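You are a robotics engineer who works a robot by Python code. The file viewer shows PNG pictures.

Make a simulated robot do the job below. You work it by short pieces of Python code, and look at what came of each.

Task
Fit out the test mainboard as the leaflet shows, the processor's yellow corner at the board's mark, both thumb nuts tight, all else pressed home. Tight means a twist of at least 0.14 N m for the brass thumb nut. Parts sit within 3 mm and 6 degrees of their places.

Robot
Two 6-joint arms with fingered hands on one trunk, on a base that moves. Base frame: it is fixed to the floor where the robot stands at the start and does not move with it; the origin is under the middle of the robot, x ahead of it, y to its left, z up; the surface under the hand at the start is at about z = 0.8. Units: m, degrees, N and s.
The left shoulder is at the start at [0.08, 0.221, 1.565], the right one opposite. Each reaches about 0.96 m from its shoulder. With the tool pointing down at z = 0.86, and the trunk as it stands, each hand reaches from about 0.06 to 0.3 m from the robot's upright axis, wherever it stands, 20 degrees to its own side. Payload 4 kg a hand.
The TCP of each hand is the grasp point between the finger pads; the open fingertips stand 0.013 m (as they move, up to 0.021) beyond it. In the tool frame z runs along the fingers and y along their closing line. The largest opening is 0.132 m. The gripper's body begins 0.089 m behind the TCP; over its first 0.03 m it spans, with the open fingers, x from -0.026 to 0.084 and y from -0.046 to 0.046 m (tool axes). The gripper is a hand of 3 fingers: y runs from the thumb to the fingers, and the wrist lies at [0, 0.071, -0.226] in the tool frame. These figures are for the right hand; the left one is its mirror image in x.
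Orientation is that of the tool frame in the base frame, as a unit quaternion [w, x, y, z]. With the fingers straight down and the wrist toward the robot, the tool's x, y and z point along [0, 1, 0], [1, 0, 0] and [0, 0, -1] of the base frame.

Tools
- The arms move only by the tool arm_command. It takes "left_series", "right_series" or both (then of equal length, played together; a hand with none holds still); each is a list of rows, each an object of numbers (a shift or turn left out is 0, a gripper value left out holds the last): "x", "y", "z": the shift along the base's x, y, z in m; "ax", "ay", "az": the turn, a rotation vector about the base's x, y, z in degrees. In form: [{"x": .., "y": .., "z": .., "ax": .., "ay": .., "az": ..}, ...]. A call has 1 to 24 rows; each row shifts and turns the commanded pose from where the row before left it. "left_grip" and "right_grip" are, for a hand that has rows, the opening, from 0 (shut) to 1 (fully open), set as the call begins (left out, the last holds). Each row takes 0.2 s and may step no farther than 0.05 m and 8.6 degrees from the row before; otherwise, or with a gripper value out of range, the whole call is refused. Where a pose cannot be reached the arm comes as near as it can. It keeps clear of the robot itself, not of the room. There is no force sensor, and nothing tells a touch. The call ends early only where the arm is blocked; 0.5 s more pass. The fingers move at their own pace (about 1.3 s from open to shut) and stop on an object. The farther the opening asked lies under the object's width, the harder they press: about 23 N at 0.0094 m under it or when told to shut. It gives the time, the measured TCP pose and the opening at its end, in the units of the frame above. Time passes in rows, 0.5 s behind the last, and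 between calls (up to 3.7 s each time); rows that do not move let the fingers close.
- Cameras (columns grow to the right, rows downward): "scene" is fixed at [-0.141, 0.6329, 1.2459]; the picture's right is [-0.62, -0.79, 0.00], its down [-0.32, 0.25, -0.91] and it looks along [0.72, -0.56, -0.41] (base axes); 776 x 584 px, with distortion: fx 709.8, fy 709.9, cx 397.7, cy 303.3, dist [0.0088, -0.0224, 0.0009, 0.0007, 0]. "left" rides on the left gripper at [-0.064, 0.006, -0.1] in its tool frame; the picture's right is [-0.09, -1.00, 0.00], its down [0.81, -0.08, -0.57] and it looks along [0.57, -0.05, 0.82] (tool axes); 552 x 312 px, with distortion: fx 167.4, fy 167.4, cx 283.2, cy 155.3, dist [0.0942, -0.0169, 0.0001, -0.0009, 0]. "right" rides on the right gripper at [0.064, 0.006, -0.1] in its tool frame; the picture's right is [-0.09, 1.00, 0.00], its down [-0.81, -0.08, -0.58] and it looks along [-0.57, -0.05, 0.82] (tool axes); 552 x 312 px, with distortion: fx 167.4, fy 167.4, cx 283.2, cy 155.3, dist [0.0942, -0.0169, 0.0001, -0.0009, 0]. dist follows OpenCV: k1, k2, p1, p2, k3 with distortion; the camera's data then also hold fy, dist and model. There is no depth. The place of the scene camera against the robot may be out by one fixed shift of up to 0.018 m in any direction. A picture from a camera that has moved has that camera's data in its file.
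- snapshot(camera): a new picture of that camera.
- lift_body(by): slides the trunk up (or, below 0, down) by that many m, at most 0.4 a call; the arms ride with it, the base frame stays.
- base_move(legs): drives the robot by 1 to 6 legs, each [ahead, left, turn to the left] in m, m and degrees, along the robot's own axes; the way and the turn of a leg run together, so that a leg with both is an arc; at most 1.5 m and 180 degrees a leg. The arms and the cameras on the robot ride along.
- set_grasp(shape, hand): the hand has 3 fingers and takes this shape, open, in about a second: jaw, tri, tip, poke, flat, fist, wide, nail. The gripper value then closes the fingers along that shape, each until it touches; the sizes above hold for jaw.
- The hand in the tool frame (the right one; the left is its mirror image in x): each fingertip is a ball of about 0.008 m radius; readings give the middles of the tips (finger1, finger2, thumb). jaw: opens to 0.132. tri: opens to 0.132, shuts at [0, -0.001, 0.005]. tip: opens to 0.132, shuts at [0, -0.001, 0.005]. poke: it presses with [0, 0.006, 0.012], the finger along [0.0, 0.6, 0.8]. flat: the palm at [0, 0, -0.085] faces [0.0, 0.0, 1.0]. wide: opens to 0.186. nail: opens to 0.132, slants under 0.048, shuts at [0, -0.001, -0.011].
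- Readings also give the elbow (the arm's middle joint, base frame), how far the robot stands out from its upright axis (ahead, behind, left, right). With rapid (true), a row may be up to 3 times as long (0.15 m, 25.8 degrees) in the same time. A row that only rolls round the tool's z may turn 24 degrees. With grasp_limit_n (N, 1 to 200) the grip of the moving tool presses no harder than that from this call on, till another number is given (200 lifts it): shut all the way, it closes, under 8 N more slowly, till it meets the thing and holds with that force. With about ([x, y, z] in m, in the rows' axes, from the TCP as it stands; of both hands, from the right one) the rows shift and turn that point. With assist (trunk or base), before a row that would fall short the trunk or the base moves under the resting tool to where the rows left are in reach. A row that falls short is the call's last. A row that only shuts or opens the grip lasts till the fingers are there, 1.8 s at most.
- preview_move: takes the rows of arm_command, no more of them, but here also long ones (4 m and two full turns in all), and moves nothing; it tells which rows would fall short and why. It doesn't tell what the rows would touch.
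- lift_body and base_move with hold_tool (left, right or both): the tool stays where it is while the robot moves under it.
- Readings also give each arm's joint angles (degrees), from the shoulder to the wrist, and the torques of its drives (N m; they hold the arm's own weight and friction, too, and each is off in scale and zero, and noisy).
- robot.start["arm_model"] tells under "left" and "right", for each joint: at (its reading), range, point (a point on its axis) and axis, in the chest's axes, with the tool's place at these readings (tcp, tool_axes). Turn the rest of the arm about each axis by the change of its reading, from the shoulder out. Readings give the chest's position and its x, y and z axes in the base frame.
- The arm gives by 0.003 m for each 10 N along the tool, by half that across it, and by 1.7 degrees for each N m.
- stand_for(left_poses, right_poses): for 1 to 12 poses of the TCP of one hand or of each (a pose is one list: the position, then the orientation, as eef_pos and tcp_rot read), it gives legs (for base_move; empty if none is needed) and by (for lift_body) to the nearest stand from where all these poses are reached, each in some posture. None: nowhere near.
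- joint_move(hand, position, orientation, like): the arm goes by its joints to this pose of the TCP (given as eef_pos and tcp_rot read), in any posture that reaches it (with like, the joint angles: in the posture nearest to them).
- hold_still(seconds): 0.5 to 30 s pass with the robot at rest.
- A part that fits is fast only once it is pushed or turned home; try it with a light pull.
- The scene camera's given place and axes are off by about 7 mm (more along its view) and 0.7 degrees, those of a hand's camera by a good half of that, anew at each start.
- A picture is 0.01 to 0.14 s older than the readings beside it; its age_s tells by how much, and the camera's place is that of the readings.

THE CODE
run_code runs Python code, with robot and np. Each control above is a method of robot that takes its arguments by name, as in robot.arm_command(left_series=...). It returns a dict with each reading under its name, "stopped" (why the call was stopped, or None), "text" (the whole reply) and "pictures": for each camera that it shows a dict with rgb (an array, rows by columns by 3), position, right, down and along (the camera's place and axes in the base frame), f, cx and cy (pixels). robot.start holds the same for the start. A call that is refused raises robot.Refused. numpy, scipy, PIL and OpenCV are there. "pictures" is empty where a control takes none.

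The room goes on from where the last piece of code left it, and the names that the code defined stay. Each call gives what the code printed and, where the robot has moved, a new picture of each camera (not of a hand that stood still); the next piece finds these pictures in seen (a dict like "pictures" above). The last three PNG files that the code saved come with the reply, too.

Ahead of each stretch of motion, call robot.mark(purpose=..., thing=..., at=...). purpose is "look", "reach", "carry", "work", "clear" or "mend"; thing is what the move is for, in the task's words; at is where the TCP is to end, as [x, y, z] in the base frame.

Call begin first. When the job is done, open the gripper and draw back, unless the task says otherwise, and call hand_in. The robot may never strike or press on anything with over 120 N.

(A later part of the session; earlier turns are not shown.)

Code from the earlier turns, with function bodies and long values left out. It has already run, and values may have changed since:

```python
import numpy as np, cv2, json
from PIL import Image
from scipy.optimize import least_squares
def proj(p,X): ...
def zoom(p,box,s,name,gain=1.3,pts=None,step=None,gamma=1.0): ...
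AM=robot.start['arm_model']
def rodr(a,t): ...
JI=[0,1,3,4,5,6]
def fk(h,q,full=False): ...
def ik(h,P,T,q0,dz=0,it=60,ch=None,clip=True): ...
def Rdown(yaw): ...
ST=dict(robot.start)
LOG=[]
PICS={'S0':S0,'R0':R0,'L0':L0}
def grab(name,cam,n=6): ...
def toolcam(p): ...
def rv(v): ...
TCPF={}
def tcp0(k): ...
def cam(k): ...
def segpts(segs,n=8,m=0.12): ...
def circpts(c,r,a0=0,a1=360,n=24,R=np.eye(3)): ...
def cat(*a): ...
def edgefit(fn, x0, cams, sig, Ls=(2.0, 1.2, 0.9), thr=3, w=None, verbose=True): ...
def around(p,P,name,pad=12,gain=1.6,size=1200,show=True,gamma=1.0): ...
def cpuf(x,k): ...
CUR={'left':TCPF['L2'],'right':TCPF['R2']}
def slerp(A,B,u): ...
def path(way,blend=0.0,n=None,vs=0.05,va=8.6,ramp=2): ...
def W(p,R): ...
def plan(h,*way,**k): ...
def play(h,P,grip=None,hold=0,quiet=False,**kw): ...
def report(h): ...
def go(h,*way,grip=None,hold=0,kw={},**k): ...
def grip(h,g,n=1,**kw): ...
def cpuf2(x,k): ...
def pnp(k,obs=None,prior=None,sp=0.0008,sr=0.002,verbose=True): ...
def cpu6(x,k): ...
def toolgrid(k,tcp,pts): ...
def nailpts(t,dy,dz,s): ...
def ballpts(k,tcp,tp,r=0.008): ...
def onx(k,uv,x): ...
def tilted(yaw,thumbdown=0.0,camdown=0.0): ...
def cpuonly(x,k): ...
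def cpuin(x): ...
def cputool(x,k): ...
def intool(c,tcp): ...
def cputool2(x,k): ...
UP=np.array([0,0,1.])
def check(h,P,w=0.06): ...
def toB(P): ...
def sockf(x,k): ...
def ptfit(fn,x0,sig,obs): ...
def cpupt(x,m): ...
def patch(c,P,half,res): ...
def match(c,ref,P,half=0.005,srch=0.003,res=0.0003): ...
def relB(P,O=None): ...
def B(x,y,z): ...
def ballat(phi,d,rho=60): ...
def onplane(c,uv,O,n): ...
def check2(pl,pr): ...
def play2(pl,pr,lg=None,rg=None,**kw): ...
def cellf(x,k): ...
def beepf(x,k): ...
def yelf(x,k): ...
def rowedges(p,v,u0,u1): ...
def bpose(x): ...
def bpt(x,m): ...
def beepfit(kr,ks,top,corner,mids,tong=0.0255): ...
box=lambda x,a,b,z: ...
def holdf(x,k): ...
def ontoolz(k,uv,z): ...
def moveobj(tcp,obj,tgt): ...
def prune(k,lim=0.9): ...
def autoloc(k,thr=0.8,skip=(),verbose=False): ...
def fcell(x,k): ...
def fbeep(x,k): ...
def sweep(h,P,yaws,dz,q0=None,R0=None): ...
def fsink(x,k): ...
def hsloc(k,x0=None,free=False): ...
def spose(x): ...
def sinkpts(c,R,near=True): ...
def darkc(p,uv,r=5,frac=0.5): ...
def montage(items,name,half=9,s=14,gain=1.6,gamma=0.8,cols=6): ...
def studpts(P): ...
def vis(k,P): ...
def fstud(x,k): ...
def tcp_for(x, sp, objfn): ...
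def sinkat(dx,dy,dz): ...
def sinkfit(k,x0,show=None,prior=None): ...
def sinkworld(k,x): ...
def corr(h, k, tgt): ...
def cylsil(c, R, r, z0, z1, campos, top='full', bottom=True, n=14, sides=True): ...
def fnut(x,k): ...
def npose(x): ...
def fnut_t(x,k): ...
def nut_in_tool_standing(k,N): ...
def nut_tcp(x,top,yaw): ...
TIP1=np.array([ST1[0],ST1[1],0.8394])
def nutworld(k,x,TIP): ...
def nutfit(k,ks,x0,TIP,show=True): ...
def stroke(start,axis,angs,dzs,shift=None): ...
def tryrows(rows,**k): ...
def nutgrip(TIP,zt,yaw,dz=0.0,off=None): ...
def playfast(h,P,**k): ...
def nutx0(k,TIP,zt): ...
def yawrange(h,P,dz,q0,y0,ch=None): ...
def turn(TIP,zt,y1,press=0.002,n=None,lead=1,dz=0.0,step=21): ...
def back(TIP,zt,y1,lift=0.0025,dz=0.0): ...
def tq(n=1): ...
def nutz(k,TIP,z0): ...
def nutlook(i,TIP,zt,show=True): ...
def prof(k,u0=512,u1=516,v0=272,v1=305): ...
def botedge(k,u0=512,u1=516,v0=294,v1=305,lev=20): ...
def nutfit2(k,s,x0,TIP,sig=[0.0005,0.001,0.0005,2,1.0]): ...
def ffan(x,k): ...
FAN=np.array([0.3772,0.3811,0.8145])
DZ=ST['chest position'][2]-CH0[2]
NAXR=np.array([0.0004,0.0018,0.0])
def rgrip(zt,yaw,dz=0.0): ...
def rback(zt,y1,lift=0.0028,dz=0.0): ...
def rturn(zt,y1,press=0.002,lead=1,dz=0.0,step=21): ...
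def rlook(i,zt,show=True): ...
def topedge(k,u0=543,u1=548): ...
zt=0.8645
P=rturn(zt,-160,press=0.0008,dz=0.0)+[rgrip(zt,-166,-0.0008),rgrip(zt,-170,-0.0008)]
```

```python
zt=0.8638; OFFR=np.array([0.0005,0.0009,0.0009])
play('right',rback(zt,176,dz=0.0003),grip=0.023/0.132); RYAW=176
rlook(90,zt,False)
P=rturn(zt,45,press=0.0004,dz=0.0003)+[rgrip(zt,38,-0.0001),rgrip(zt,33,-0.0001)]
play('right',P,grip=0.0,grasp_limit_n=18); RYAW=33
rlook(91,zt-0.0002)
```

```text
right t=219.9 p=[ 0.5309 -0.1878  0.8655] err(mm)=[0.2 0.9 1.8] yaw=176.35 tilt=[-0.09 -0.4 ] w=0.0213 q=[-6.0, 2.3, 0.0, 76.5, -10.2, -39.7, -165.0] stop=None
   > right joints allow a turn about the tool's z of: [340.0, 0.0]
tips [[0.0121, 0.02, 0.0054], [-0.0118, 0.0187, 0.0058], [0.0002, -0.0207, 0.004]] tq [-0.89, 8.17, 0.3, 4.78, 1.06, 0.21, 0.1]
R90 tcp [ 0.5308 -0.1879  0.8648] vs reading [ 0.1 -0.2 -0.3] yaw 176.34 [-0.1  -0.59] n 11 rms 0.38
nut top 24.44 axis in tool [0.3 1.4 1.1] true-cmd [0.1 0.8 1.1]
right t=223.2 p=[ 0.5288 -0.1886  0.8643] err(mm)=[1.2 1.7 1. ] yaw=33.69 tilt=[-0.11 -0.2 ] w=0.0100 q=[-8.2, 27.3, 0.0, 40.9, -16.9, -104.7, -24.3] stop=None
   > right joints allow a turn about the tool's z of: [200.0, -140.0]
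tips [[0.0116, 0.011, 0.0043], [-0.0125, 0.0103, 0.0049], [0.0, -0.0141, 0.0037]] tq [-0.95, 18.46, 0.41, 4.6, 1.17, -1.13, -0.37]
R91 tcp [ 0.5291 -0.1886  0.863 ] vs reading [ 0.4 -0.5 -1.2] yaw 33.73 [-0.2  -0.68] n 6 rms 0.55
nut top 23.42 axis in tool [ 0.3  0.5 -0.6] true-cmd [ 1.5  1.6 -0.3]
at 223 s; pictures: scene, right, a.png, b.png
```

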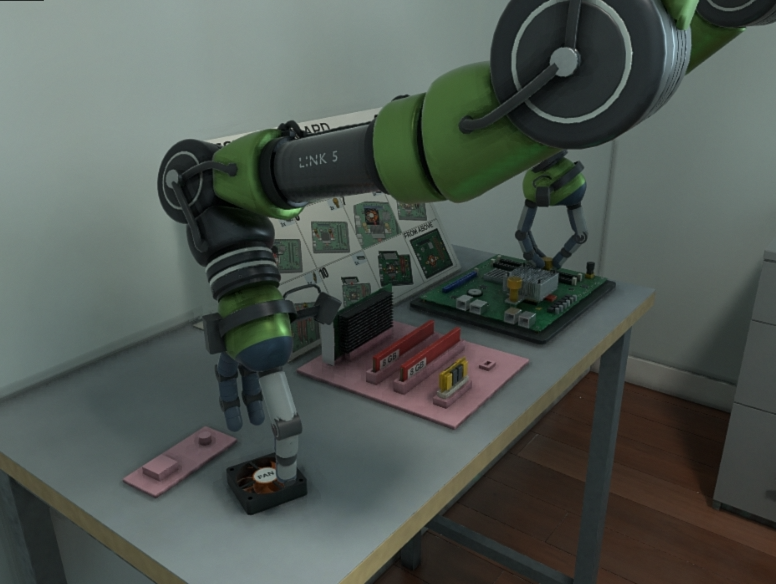

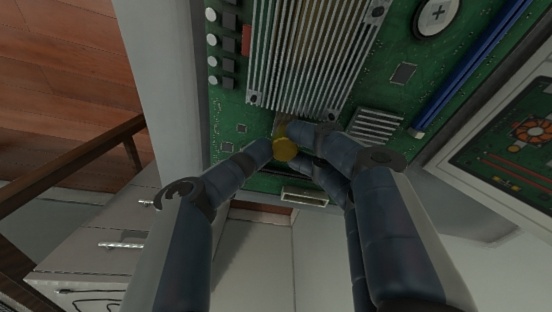

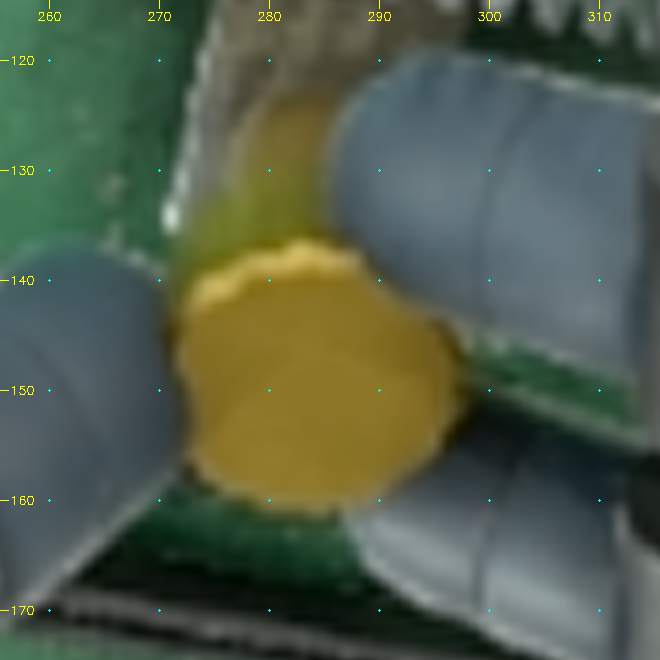

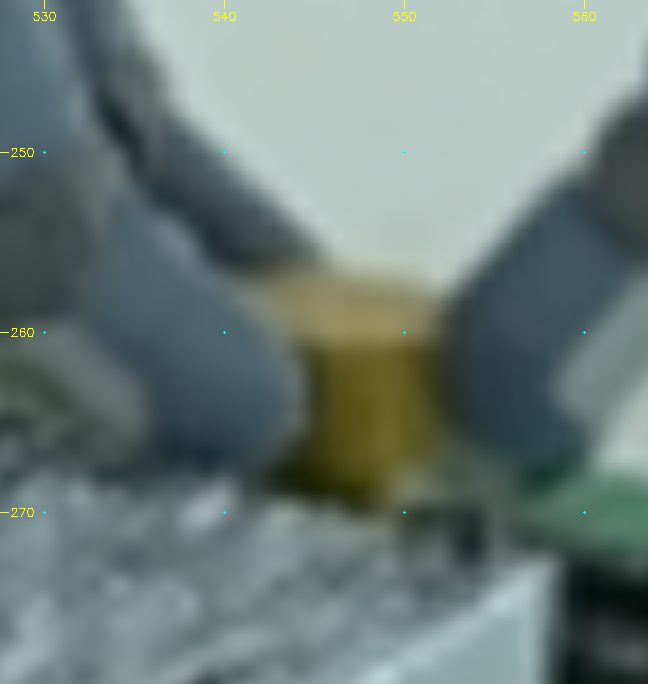

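```python
def jac(h,q):
    p,t,pts,axs=fk(h,np.array(q,float),True); c=p+t@np.array([0,0.0018,0.004])
    return np.array([np.r_[np.cross(axs[i],c-pts[i]),axs[i]] for i in JI])  # tau = J @ (F,M) exerted by the hand
def gravreg(h,q):
    m=AM[h]; R=np.eye(3); Rs=[]
    p,t,pts,axs=fk(h,np.array(q,float),True)
    for i in range(7):
        R=R@rodr(m['axis'][i],np.radians(q[i]-m['at'][i])); Rs.append(R)
    out=[]
    for i in JI:
        u=np.cross(UP,axs[i]); row=[]
        for j in JI:
            z=1.0 if j>=i else 0.0
            row+=list(z*(u@Rs[j]))+[z*u@(pts[j]-pts[i])]
        out.append(row)
    return np.array(out)
for h,key in (('left',None),('right',None)):
    print(h)
    for l in LOG:
        if l['time']>(108 if h=='left' else 180) and (l['time']<157 or h=='right'):
            print(l['time'],l[h+'_joint angles'][6],round(l[h+'_width'],4),l[h+'_joint torques'])
for h,q in (('left',[-43.0,16.0,0,73.3,-36.0,-69.9,-115.0]),('left',[-43.2,28.2,0,54.8,-36.7,-99.7,-67.5]),('right',[-3.2,2.0,0,76.5,7.4,-38.6,168.9]),('right',[-8.2,27.3,0,40.9,-16.9,-104.7,-24.3])):
    J=jac(h,q); print(h,'Mz =',np.linalg.inv(J)[5].round(2),' with no bending moments:',np.linalg.pinv(J[:,[0,1,2,5]]/np.array([.6,.8,.5,.25,.25,.1])[:,None])[3]/np.array([.6,.8,.5,.25,.25,.1]))
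```

```text
left
108.9 160.9 0.0114 [0.08, 10.39, 0.31, 5.44, 0.04, 0.35, 0.27]
112.0 63.5 0.0106 [1.15, 13.13, 0.47, 3.81, -0.34, 0.54, 0.12]
114.7 161.7 0.0204 [0.07, 10.72, 0.39, 6.71, 0.14, 1.1, 0.34]
117.3 61.5 0.0121 [3.02, 14.44, 0.11, 4.73, -0.85, 0.08, 0.33]
119.0 167.3 0.0224 [-0.11, 11.15, 0.31, 6.5, 0.1, 1.19, 0.23]
120.5 165.9 0.0222 [-0.75, 10.68, 0.19, 6.03, 0.52, 1.3, 0.41]
123.8 30.6 0.0138 [-0.31, 16.48, 0.11, 5.41, 0.33, 0.28, 0.05]
126.3 -156.1 0.0138 [0.83, 8.35, 0.33, 4.92, -0.07, 0.2, 0.23]
130.1 166.2 0.0218 [0.06, 10.46, 0.19, 5.47, 0.16, 1.44, 0.39]
132.7 24.6 0.0138 [-0.43, 17.82, 0.35, 4.99, 0.34, 0.42, 0.05]
134.5 -67.2 0.0138 [-1.02, 14.03, 0.49, 5.33, 0.14, 0.03, 0.03]
136.0 -148.8 0.0138 [1.57, 8.09, 0.1, 4.98, -0.33, 0.07, 0.12]
139.5 165.9 0.0223 [0.54, 10.27, 0.25, 6.03, -0.12, 0.94, 0.21]
142.3 52.5 0.015 [1.31, 16.43, 0.21, 5.3, -0.26, 0.18, 0.23]
144.3 -67.0 0.0149 [-1.6, 14.29, 0.23, 5.11, 0.15, 0.07, 0.09]
145.8 -148.8 0.0143 [0.1, 9.55, 0.41, 6.28, 0.12, 0.41, 0.26]
149.6 166.1 0.0216 [0.16, 10.23, 0.32, 6.4, 0.01, 0.77, 0.27]
152.6 24.4 0.0142 [-1.9, 14.91, 0.06, 3.47, 0.8, -0.61, 0.01]
154.4 -67.5 0.0142 [-0.31, 12.97, 0.39, 4.73, -0.22, -1.02, -0.2]
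155.8 -115.0 0.0143 [0.65, 8.72, 0.66, 5.03, -0.36, -0.57, -0.2]
right
182.0 -161.9 0.026 [0.8, 10.43, 0.37, 6.26, -0.03, 0.71, -0.24]
183.2 -162.5 0.0261 [0.16, 9.67, 0.15, 4.81, -0.14, 0.62, -0.17]
183.8 -162.6 0.0261 [0.77, 8.6, 0.16, 3.43, 0.29, 0.85, -0.16]
188.7 161.3 0.0117 [-0.65, 7.89, 0.13, 5.41, 0.59, 0.2, -0.01]
192.5 -165.3 0.0212 [-0.52, 7.85, 0.14, 4.75, 0.84, 0.15, 0.04]
197.8 169.1 0.0098 [-1.67, 10.06, 0.3, 6.25, 1.08, 0.74, 0.12]
201.8 -165.6 0.0217 [0.31, 8.41, 0.38, 5.38, 0.75, 0.31, -0.06]
206.8 168.8 0.01 [-2.24, 9.74, 0.13, 5.91, 1.22, 0.62, 0.14]
210.8 -165.2 0.0217 [-0.63, 8.18, 0.25, 5.29, 0.98, 0.26, 0.01]
215.9 168.9 0.0095 [0.08, 11.31, 0.21, 6.37, 0.58, 0.51, -0.06]
219.9 -165.0 0.0213 [-0.89, 8.17, 0.3, 4.78, 1.06, 0.21, 0.1]
223.2 -24.3 0.01 [-0.95, 18.46, 0.41, 4.6, 1.17, -1.13, -0.37]
left Mz = [-0.07  0.18 -0.26 -0.32 -0.57  0.97]  with no bending moments: [ 0.0575 -0.0067  0.0301 -0.0453 -0.3545  0.9636]
left Mz = [ 0.05  0.24 -0.4   0.26 -0.44  0.86]  with no bending moments: [ 0.0001 -0.0033  0.0058  0.1607 -0.3811  0.9881]
right Mz = [ 0.19  0.03 -0.03  1.21 -0.15 -1.85]  with no bending moments: [-0.1573  0.0016  0.0065  0.1701 -0.0678 -1.1414]
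right Mz = [-0.12 -0.15  0.25 -0.54  0.14 -0.84]  with no bending moments: [ 0.0171  0.0009  0.0018 -0.3676  0.1731 -1.0887]
at 223 s; pictures: none, as the robot has not moved
```

```python
P=rturn(zt,-160,press=0.0003,dz=-0.0001,lead=0)+[rgrip(zt,-166,-0.0004),rgrip(zt,-170,-0.0004)]
play('right',P); RYAW=-170
rlook(92,zt-0.0003)
grab('S92','scene',60)
print([(k,topedge(k)) for k in ('S83','S85','S87','S89','S92')])
tiles=[]
for i in (85,87,89,92):
    zoom(cam('R%d'%i),(266,115,304,170),9,'t.png',gain=1.9,gamma=0.8); tiles.append(np.array(Image.open('t.png')))
Image.fromarray(np.hstack(tiles)).save('t.png')
```

```text
right t=226.1 p=[ 0.534  -0.1889  0.8645] err(mm)=[ 3.4 -0.7  1.5] yaw=190.23 tilt=[0.44 0.53] w=0.0083 q=[-2.8, 2.2, 0.0, 76.5, 8.3, -38.4, 168.0] stop=None
   > right joints allow a turn about the tool's z of: [0.0, -350.0]
tips [[0.011, -0.0028, -0.0004], [-0.0123, 0.0169, 0.006], [-0.0006, -0.0114, 0.0022]] tq [-6.65, 5.39, 0.38, 4.58, 3.28, -1.4, 0.92]
R92 tcp [ 0.5345 -0.1895  0.8645] vs reading [-0.2 -0.5  0. ] yaw 190.23 [0.54 0.5 ] n 13 rms 0.37
nut top 24.18 axis in tool [-2.3  4.8  1. ] true-cmd [ 3.9 -1.2  1.5]
[('S83', 255.44), ('S85', 255.75), ('S87', 256.21), ('S89', 256.45), ('S92', 251.08)]
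at 226 s; pictures: scene, right, a.png, b.png, t.png
```

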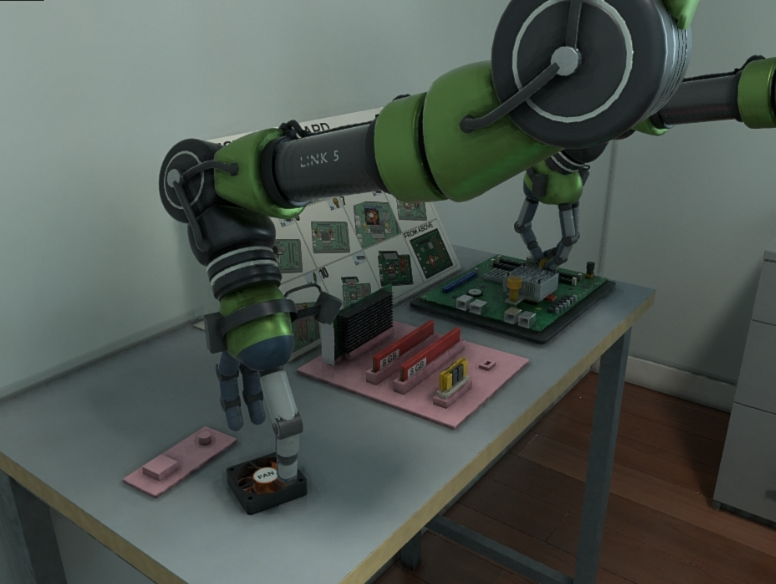

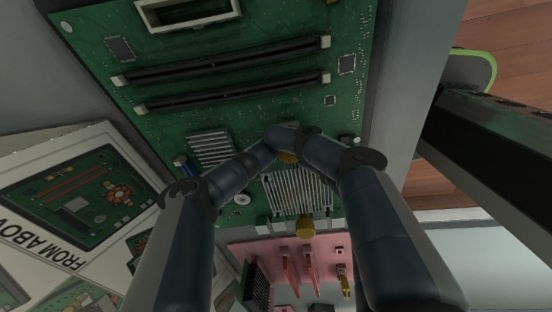

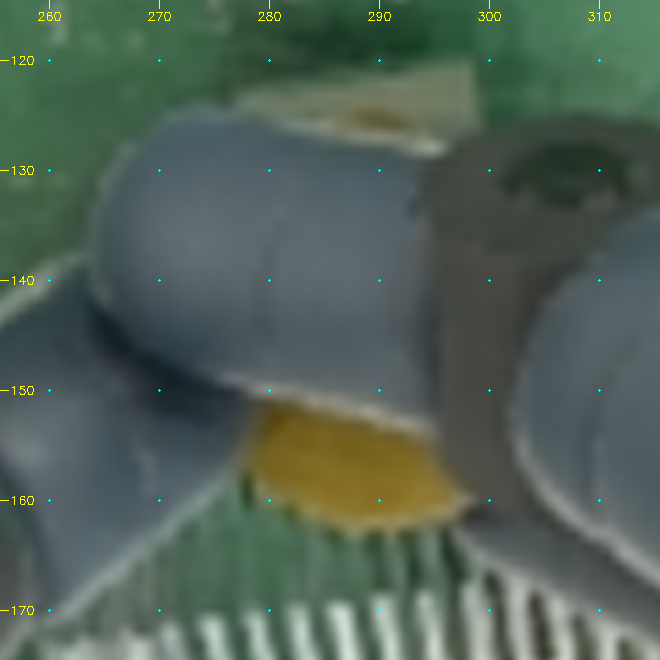

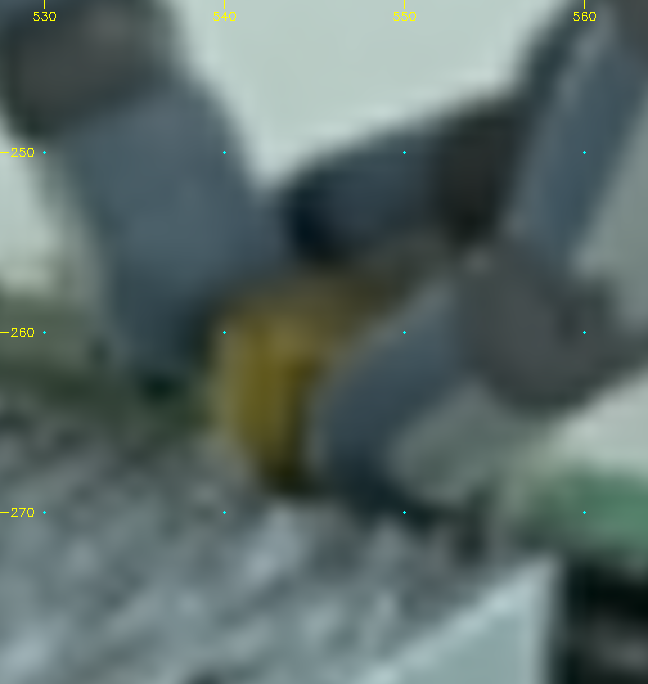

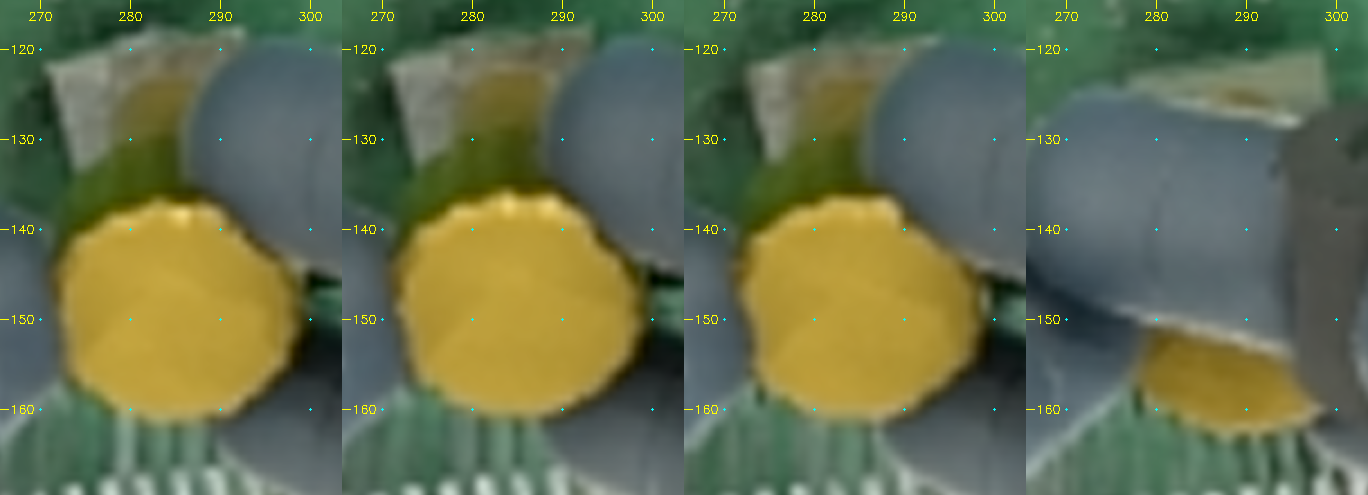

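```python
J=jac('right',ST['right_joint angles']); t1=np.array(ST['right_joint torques'])[JI]; t0=np.array([0.08,11.31,0.21,6.37,0.58,0.51,-0.06])[JI]
print('wrench',np.linalg.solve(J,t1-t0).round(2)); print(J.round(3))
for dz in (DZ,):
    q=np.array(ST['right_joint angles'],float); o=[]
    for y in range(-170,200,15):
        q,e=ik('right',TIP1+[0,0,0.025],Rdown(y),q,dz,it=60,clip=False); o.append([y]+q[[3,5,6]].round(0).tolist()+[round(e,4)])
    print(o)
```

```text
wrench [-12.17  13.13   3.12  -0.08  -0.78   0.41]
[[ 0.033 -0.451 -0.     0.003  0.    -1.   ]
 [ 0.704  0.034  0.454  0.049 -0.999 -0.   ]
 [ 0.331  0.016  0.401  0.049 -0.999 -0.   ]
 [-0.008  0.21   0.011  0.98   0.048 -0.193]
 [ 0.228 -0.006  0.071  0.021 -0.99  -0.142]
 [-0.017  0.093  0.001  0.645  0.122 -0.754]]
[[-170, 78.0, -39.0, 194.0, np.float64(0.0)], [-155, 78.0, -39.0, 166.0, np.float64(0.0)], [-140, 77.0, -44.0, 141.0, np.float64(0.0)], [-125, 75.0, -52.0, 121.0, np.float64(0.0)], [-110, 72.0, -62.0, 105.0, np.float64(0.0)], [-95, 68.0, -71.0, 92.0, np.float64(0.0)], [-80, 64.0, -80.0, 80.0, np.float64(0.0)], [-65, 59.0, -88.0, 68.0, np.float64(0.0)], [-50, 54.0, -95.0, 56.0, np.float64(0.0)], [-35, 49.0, -100.0, 44.0, np.float64(0.0)], [-20, 45.0, -104.0, 31.0, np.float64(0.0)], [-5, 41.0, -106.0, 19.0, np.float64(0.0)], [10, 39.0, -107.0, 6.0, np.float64(0.0)], [25, 39.0, -107.0, -6.0, np.float64(0.0)], [40, 41.0, -106.0, -19.0, np.float64(0.0)], [55, 45.0, -104.0, -31.0, np.float64(0.0)], [70, 49.0, -100.0, -44.0, np.float64(0.0)], [85, 54.0, -95.0, -56.0, np.float64(0.0)], [100, 59.0, -88.0, -68.0, np.float64(0.0)], [115, 64.0, -80.0, -80.0, np.float64(0.0)], [130, 68.0, -71.0, -92.0, np.float64(0.0)], [145, 72.0, -62.0, -105.0, np.float64(0.0)], [160, 75.0, -52.0, -121.0, np.float64(0.0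)], [175, 77.0, -44.0, -141.0, np.float64(0.0)], [190, 78.0, -39.0, -166.0, np.float64(0.0)]]
at 226 s; pictures: none, as the robot has not moved
```

```python
zt=0.8636
P=rback(zt,176,lift=0.003,dz=0.0)
P=P[:2]+[P[1]]+P[2:]
play('right',P,grip=0.023/0.132); RYAW=176
rlook(93,zt)
grab('S93','scene',60)
print([(k,topedge(k)) for k in ('S82','S84','S86','S88','S90','S93')])
for k in ('S82','S84','S86','S88','S90','S93'):
    print(k,PICS[k]['f32'][252:264,541:546].mean((1,2)).round(0).tolist())
```

```text
right t=230.3 p=[ 0.5318 -0.1871  0.8648] err(mm)=[1.1 1.6 1.6] yaw=176.35 tilt=[-0.01 -0.32] w=0.0229 q=[-5.8, 2.2, 0.0, 76.6, -9.9, -39.4, -165.1] stop=None
   > right joints allow a turn about the tool's z of: [340.0, 0.0]
tips [[0.0123, 0.0194, 0.0072], [-0.0119, 0.021, 0.0046], [0.0003, -0.0207, 0.0042]] tq [-0.15, 8.26, 0.06, 5.69, 0.79, 0.34, 0.01]
R93 tcp [ 0.5316 -0.1878  0.8652] vs reading [-0.8 -1.1  0.2] yaw 176.26 [ 0.04 -0.38] n 13 rms 0.41
nut top 24.28 axis in tool [0.4 2.2 1.6] true-cmd [0.9 0.9 2. ]
[('S82', 255.07), ('S84', 255.41), ('S86', 255.84), ('S88', 256.24), ('S90', 256.51), ('S93', 256.67)]
S82 [96.0, 95.0, 93.0, 82.0, 63.0, 59.0, 57.0, 38.0, 25.0, 27.0, 30.0, 29.0]
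S84 [94.0, 92.0, 89.0, 82.0, 61.0, 58.0, 57.0, 45.0, 28.0, 29.0, 32.0, 32.0]
S86 [99.0, 97.0, 95.0, 91.0, 74.0, 62.0, 63.0, 60.0, 36.0, 26.0, 27.0, 29.0]
S88 [100.0, 97.0, 96.0, 92.0, 80.0, 61.0, 58.0, 57.0, 48.0, 31.0, 29.0, 31.0]
S90 [99.0, 97.0, 94.0, 91.0, 84.0, 67.0, 60.0, 56.0, 45.0, 31.0, 26.0, 29.0]
S93 [100.0, 99.0, 96.0, 95.0, 91.0, 72.0, 59.0, 57.0, 53.0, 37.0, 27.0, 29.0]
at 230 s; pictures: scene, right, a.png, b.png
```

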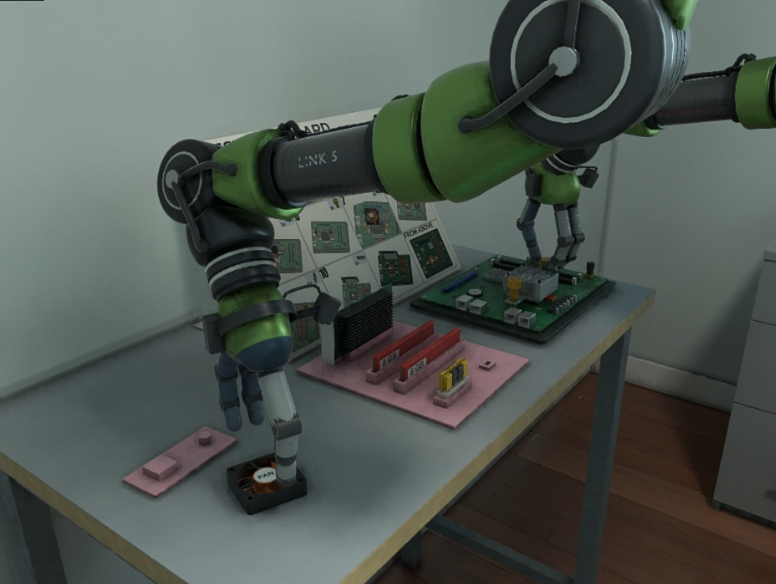

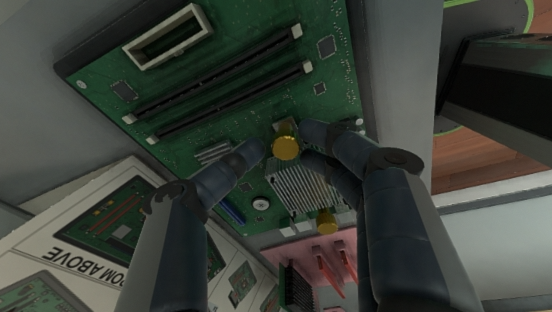

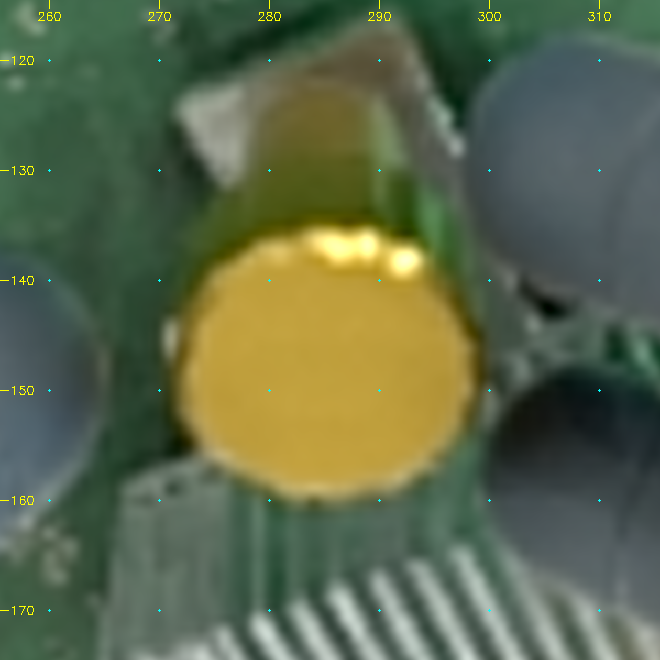

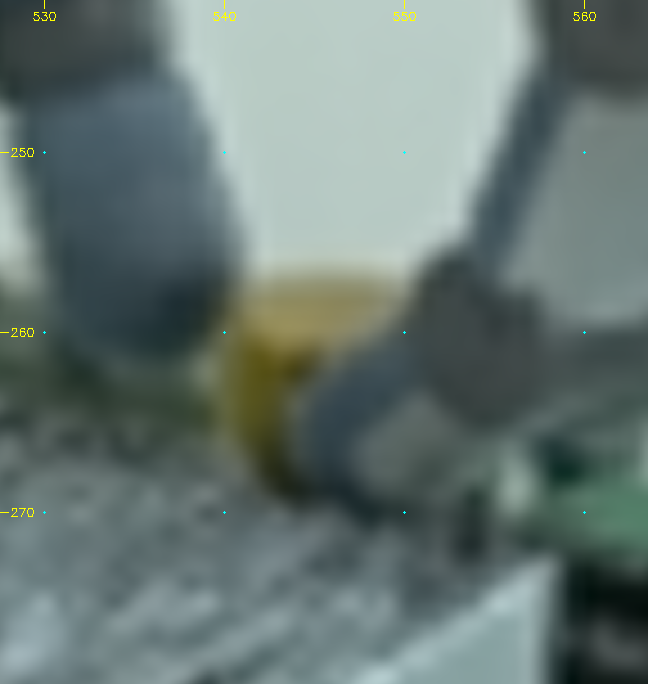

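```python
grab('S94','scene',100); print(botedge('S94'),botedge('S80'))
def n1edges(k):
    im=PICS[k]['f32']; a=(im[272:305,512:516,0]-im[272:305,512:516,2]).mean(1); b=im[272:305,512:516].mean((1,2))
    i=np.where((a[:-1]<15)&(a[1:]>=15))[0][0]; top=272+i+(15-a[i])/(a[i+1]-a[i])
    return round(float(top),2),botedge(k),b[5:11].round(1).tolist()
print(n1edges('S94'),n1edges('S80'))
TN=TIP1
def rgrip(zt,yaw,dz=0.0):
    R=Rdown(yaw); return (np.array([TN[0],TN[1],zt+0.0005+dz])-OFFR-R@NAXR,R)
def rlook(i,zt,show=True):
    k='R%d'%i; s='S%d'%i; grab(k,'right',10); grab(s,'scene',24); print('tips',ST['right_fingertips'],'tq',ST['right_joint torques'])
    autoloc(k,skip=('yel','hold_c','mark'),thr=0.75); P,R=TCPF[k]
    print('nut top',round(nutz(k,TN,zt),2),'axis in tool',((R.T@(np.array([TN[0],TN[1],zt])-P))*1e3).round(1),'true-cmd',((P-CUR['right'][0])*1e3).round(1))
    if show:
        zoom(cam(k),(256,115,316,175),11,'a.png',gain=1.7,gamma=0.8); around(cam(s),[TN+[0,0,0.028],TN-[0,0,0.01]],'b.png',pad=12,gain=1.6,size=700,gamma=0.8,show=False)
zt=0.8635; OFFR=np.array([0.0007,0.0009,0.002])
p,R=CUR['right']; e=rgrip(zt,184,-0.0005)
P=plan('right',W(p+[0,0,0.026],R),W(e[0]+[0,0,0.028],e[1]),e,blend=0.014,n=9); check('right',P,0.03)
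robot.mark(purpose='reach',thing='first thumb nut, to make sure it is tight',at=e[0].tolist())
print([relB(a[0]).round(0).tolist() for a in P])
```

```text
300.8 300.77
(276.21, 300.8, [59.29999923706055, 57.5, 56.5, 57.5, 57.099998474121094, 53.099998474121094]) (276.15, 300.77, [65.0999984741211, 64.19999694824219, 63.79999923706055, 62.400001525878906, 54.70000076293945, 51.099998474121094])
rows 9 max [0.021 1.66 ] leaf (np.float64(0.129), np.float64(0.306))
every row is in reach
[[[1.0, -53.0, 43.0]], [[1.0, -53.0, 50.0]], [[1.0, -51.0, 64.0]], [[1.0, -31.0, 69.0]], [[1.0, -10.0, 69.0]], [[1.0, 11.0, 69.0]], [[1.0, 32.0, 70.0]], [[1.0, 50.0, 62.0]], [[1.0, 51.0, 49.0]], [[1.0, 51.0, 42.0]]]
at 230 s; pictures: scene
```

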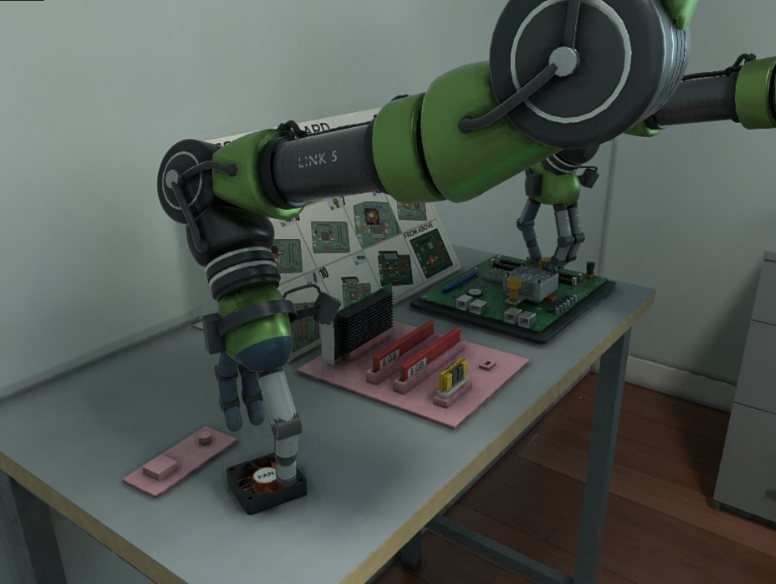

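```python
P=plan('right',W(p+[0,0,0.028],R),W(e[0]+[0,0,0.030],e[1]),e,blend=0.010,n=10)
play('right',P,grip=0.027/0.132); RYAW=184
rlook(95,zt); print(botedge('S95'))
```

```text
right t=232.8 p=[ 0.503  -0.0868  0.8636] err(mm)=[0.2 1.2 2.1] yaw=184.46 tilt=[0.16 0.17] w=0.0260 q=[-20.3, 1.1, 0.0, 77.4, -15.8, -40.3, -155.5] stop=None
   > right joints allow a turn about the tool's z of: [340.0, -10.0]
tips [[0.0127, 0.0205, 0.0064], [-0.0132, 0.0224, 0.0064], [-0.0005, -0.0229, 0.0041]] tq [1.27, 10.24, 0.35, 5.7, -0.14, 0.75, -0.22]
R95 tcp [ 0.5023 -0.0863  0.8631] vs reading [-1.  -0.4 -0.6] yaw 184.41 [0.19 0.14] n 3 rms 0.32
nut top 23.7 axis in tool [ 1.3  0.7 -0.4] true-cmd [-0.5  1.7  1.6]
300.71
at 233 s; pictures: scene, right, a.png, b.png
```

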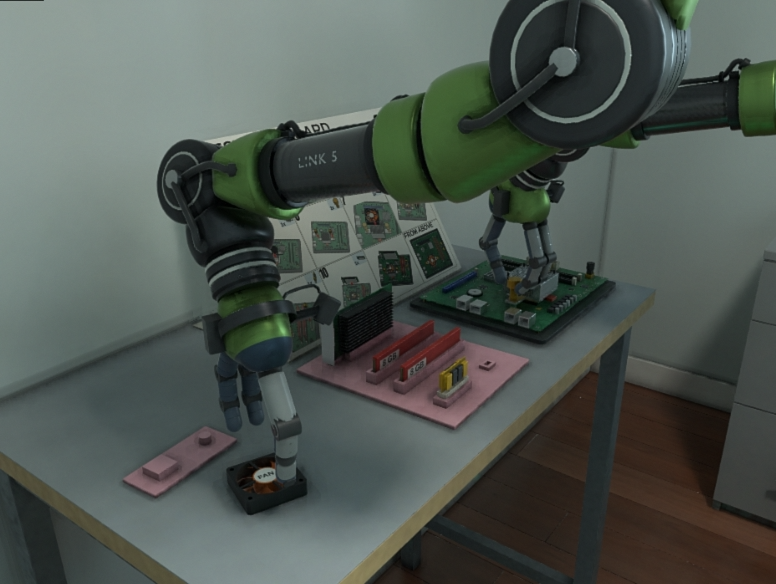

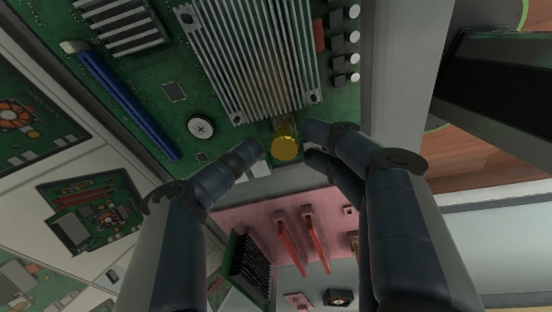

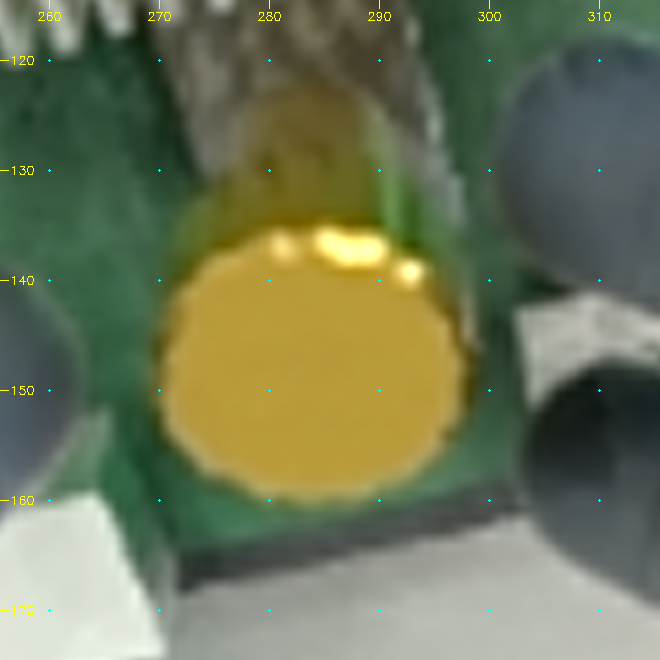

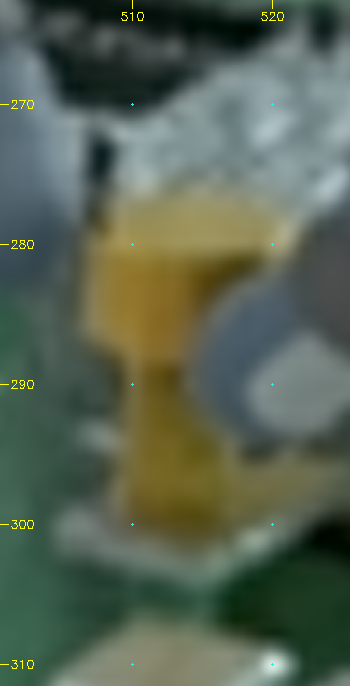

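```python
OFFR=np.array([0.0002,0.0012,0.0014])
robot.mark(purpose='work',thing='tighten the first thumb nut',at=rgrip(zt,60)[0].tolist())
P=rturn(zt,55,press=0.0003,dz=-0.0006,step=17)+[rgrip(zt,48,-0.0009),rgrip(zt,44,-0.0009)]
play('right',P,grip=0.0,grasp_limit_n=20); RYAW=44
rlook(96,zt); grab('S96','scene',60); print(botedge('S96'))
```

```text
right t=236.3 p=[ 0.5006 -0.092   0.864 ] err(mm)=[ 0.1 -1.6  2.3] yaw=44.82 tilt=[-0.11 -0.57] w=0.0090 q=[-21.2, 25.8, 0.0, 43.1, -15.9, -106.2, -22.8] stop=None
   > right joints allow a turn about the tool's z of: [200.0, -150.0]
tips [[0.0115, 0.0141, 0.0067], [-0.0121, 0.0078, 0.0047], [-0.0008, -0.0132, 0.0032]] tq [-2.58, 17.11, 0.04, 4.76, 2.18, -0.97, -0.44]
R96 tcp [ 0.5016 -0.0912  0.8624] vs reading [ 0.8 -0.1 -1.3] yaw 44.91 [-0.16 -0.75] n 6 rms 0.55
nut top 23.59 axis in tool [ 2.5  2.6 -1.1] true-cmd [ 1.1 -0.8  0.7]
300.8
at 236 s; pictures: scene, right, a.png, b.png
```

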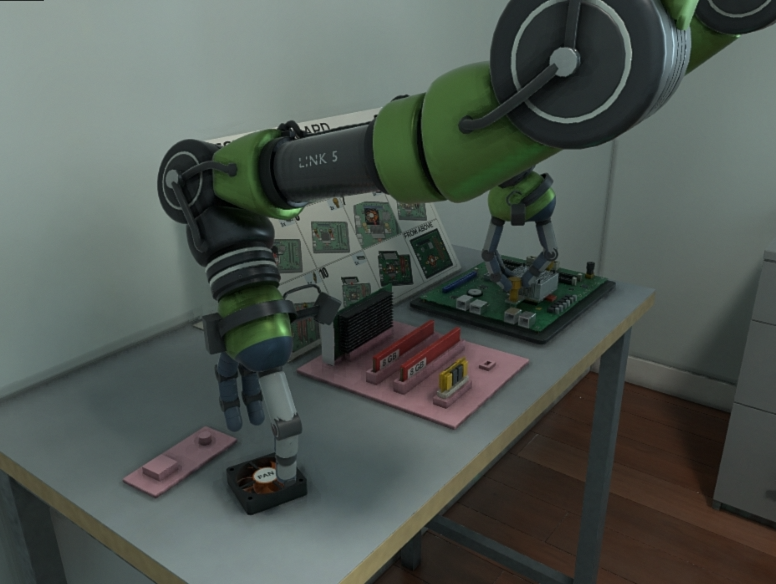

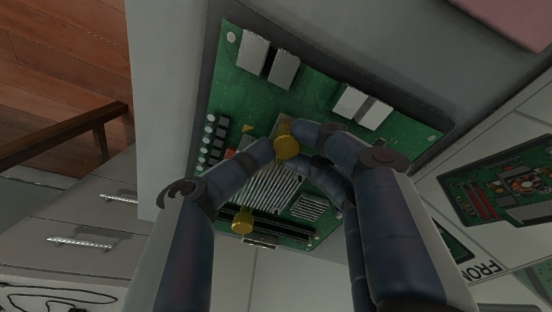

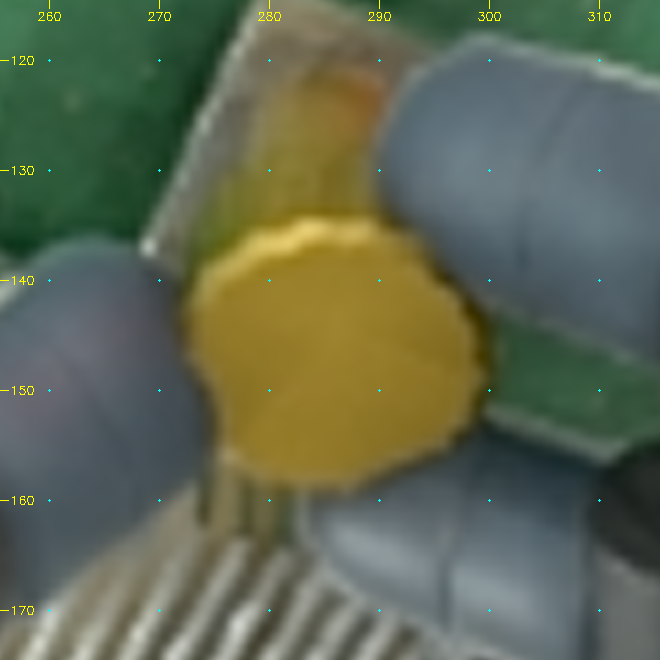

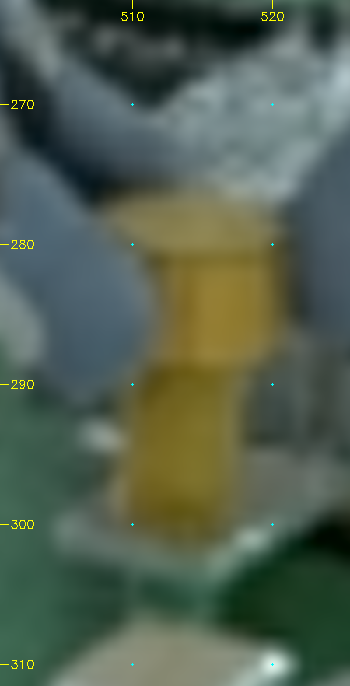

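```python
def fpose(x): return np.array(x[:3]),rv(np.radians(x[3:6]))@np.array([[0,1,0],[1,0,0],[0,0,-1.]]).T   # fan X = tool y, fan Y = tool x, Z up
def fanpts(c,R):
    return cat(*[circpts(c+R@[sx*0.025,sy*0.025,0],0.0022,n=10,R=R) for sx,sy in ((1,1),(1,-1),(-1,-1),(-1,1))],circpts(c+R@[0,0,0.0002],0.0112,n=16,R=R))
def fanfit(k,x0,sig=[0.002]*3+[2]*3,holes=True):
    tc=toolcam(PICS[k]); x=np.array(x0,float); x00=x.copy(); M=[(0.025*sx,0.025*sy,0) for sx,sy in ((1,1),(1,-1),(-1,-1),(-1,1))]
    for it in range(2):
        c,R=fpose(x); uv=[darkc(tc,proj(tc,c+R@np.array(m))[0],5) for m in M]
        def res(x):
            c,R=fpose(x); return np.r_[((proj(tc,[c+R@np.array(m) for m in M])-uv)/0.15).ravel(),(x-x00)/np.array(sig)]
        s=least_squares(res,x,x_scale=[1e-3]*3+[1]*3); x=s.x
    print(k,'fan in tool',(x[:3]*1e3).round(2),x[3:].round(2),'res',(s.fun[:8]*0.15).round(2)); return x
grab('L97','left',10); Pl,Rl=tcp0('L97'); c0=Rl.T@(FAN-Pl)
x97=fanfit('L97',list(c0)+[0,0,0],[0.002]*3+[0.2,0.2,2])
c,Rf=fpose(x97); cw=Pl+Rl@c; Rw=Rl@Rf; print(cw,np.degrees(np.arctan2(Rw[1,0],Rw[0,0])),ST['left_fingertips'])
```

```text
L97 fan in tool [ 1.18  0.09 38.42] [-0.01 -0.11 -0.34] res [ 0.03  0.05  0.07 -0.05 -0.08 -0.06 -0.02  0.09]
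[0.3768 0.3797 0.8142] -6.50048339244998 [[-0.0117, 0.0498, 0.0064], [0.0116, 0.0501, 0.0053], [0.0003, -0.0509, 0.0036]]
at 236 s; pictures: none, as the robot has not moved
```

```python
FAN=cw.copy(); FY=-6.5
Rg=tilted(FY,1.2); g=np.array([FAN[0],FAN[1],0.8088])-Rg@np.array([-0.0002,-0.0005,0.0046])
pl,Rl0=CUR['left']; gc=pl+(g-Pl)-[0,0,0.0005]; Rc=Rg@Rl.T@Rl0
p,R=CUR['right']; park=W(B(-5,-235,75),135)
PR=[CUR['right'],W(p+[0,0,0.002],R),W(p+[0,0,0.004],R)]
PR+=path([PR[-1],W(p+[0,0,0.034],56),W([0.53,-0.2,0.905],95),park],blend=0.015,n=14)[1:]
PL=plan('left',W(gc+[0,0,0.012],Rc),W(gc,Rc),n=6); PL=[PL[0]]*(len(PR)-len(PL))+PL
check2(PL,PR); print([relB(a[0]).round(0).tolist() for a in PR[:9]])
robot.mark(purpose='reach',thing='fan',at=g.tolist())
play2(PL,PR,lg=0.078/0.132,rg=0.028/0.132)
grab('L98','left',10); grab('S98','scene',100); print(n1edges('S94'),n1edges('S98'),ST['left_fingertips'])
x98=fanfit('L98',[0,0,-0.001,1.2,0,0],[0.003]*3+[1,1,2])
zoom(cam('L98'),(200,90,370,220),6,'a.png',gain=1.8,gamma=0.8)
zoom(cam('S98'),(495,245,570,315),12,'b.png',gain=1.6,gamma=0.8)
```

```text
16 [0.01  0.484] [0.033 7.583] (np.float64(0.182), np.float64(0.216)) (np.float64(0.118), np.float64(0.219))
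hands apart 0.261
every row is in reach
[[[-2.0, 50.0, 42.0]], [[-2.0, 50.0, 44.0]], [[-2.0, 50.0, 46.0]], [[-2.0, 50.0, 52.0]], [[-2.0, 50.0, 65.0]], [[-2.0, 41.0, 76.0]], [[-2.0, 19.0, 78.0]], [[-2.0, -4.0, 80.0]], [[-2.0, -26.0, 82.0]]]
left t=240.4 p=[0.3777 0.3811 0.8149] err(mm)=[-0.1 -1.3  2.1] yaw=353.67 tilt=[0.82 0.12] w=0.0785 q=[22.8, 7.7, 0.0, 61.0, -18.5, -103.1, -27.8] stop=None
   > left joints allow a turn about the tool's z of: [140.0, -210.0]
   > right joints allow a turn about the tool's z of: [110.0, -20.0]
right t=240.4 p=[ 0.573 -0.364  0.897] err(mm)=[-0.9  1.6  2.1] yaw=135.18 tilt=[ 0.3  -0.12] w=0.0300 q=[11.9, 12.2, 0.0, 69.4, -27.3, -49.4, -135.0] stop=None
   > left joints allow a turn about the tool's z of: [140.0, -210.0]
   > right joints allow a turn about the tool's z of: [110.0, -20.0]
(276.21, 300.8, [59.29999923706055, 57.5, 56.5, 57.5, 57.099998474121094, 53.099998474121094]) (276.31, 300.7, [66.5, 64.69999694824219, 64.0, 64.5999984741211, 65.19999694824219, 55.79999923706055]) [[-0.0121, 0.0473, 0.0058], [0.0118, 0.0478, 0.005], [0.0, -0.0482, 0.004]]
L98 fan in tool [-0.51 -0.43 -0.45] [ 0.85 -0.45  0.2 ] res [-0.02 -0.01  0.01  0.   -0.02 -0.01  0.03  0.02]
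at 240 s; pictures: scene, right, left, a.png, b.png
```

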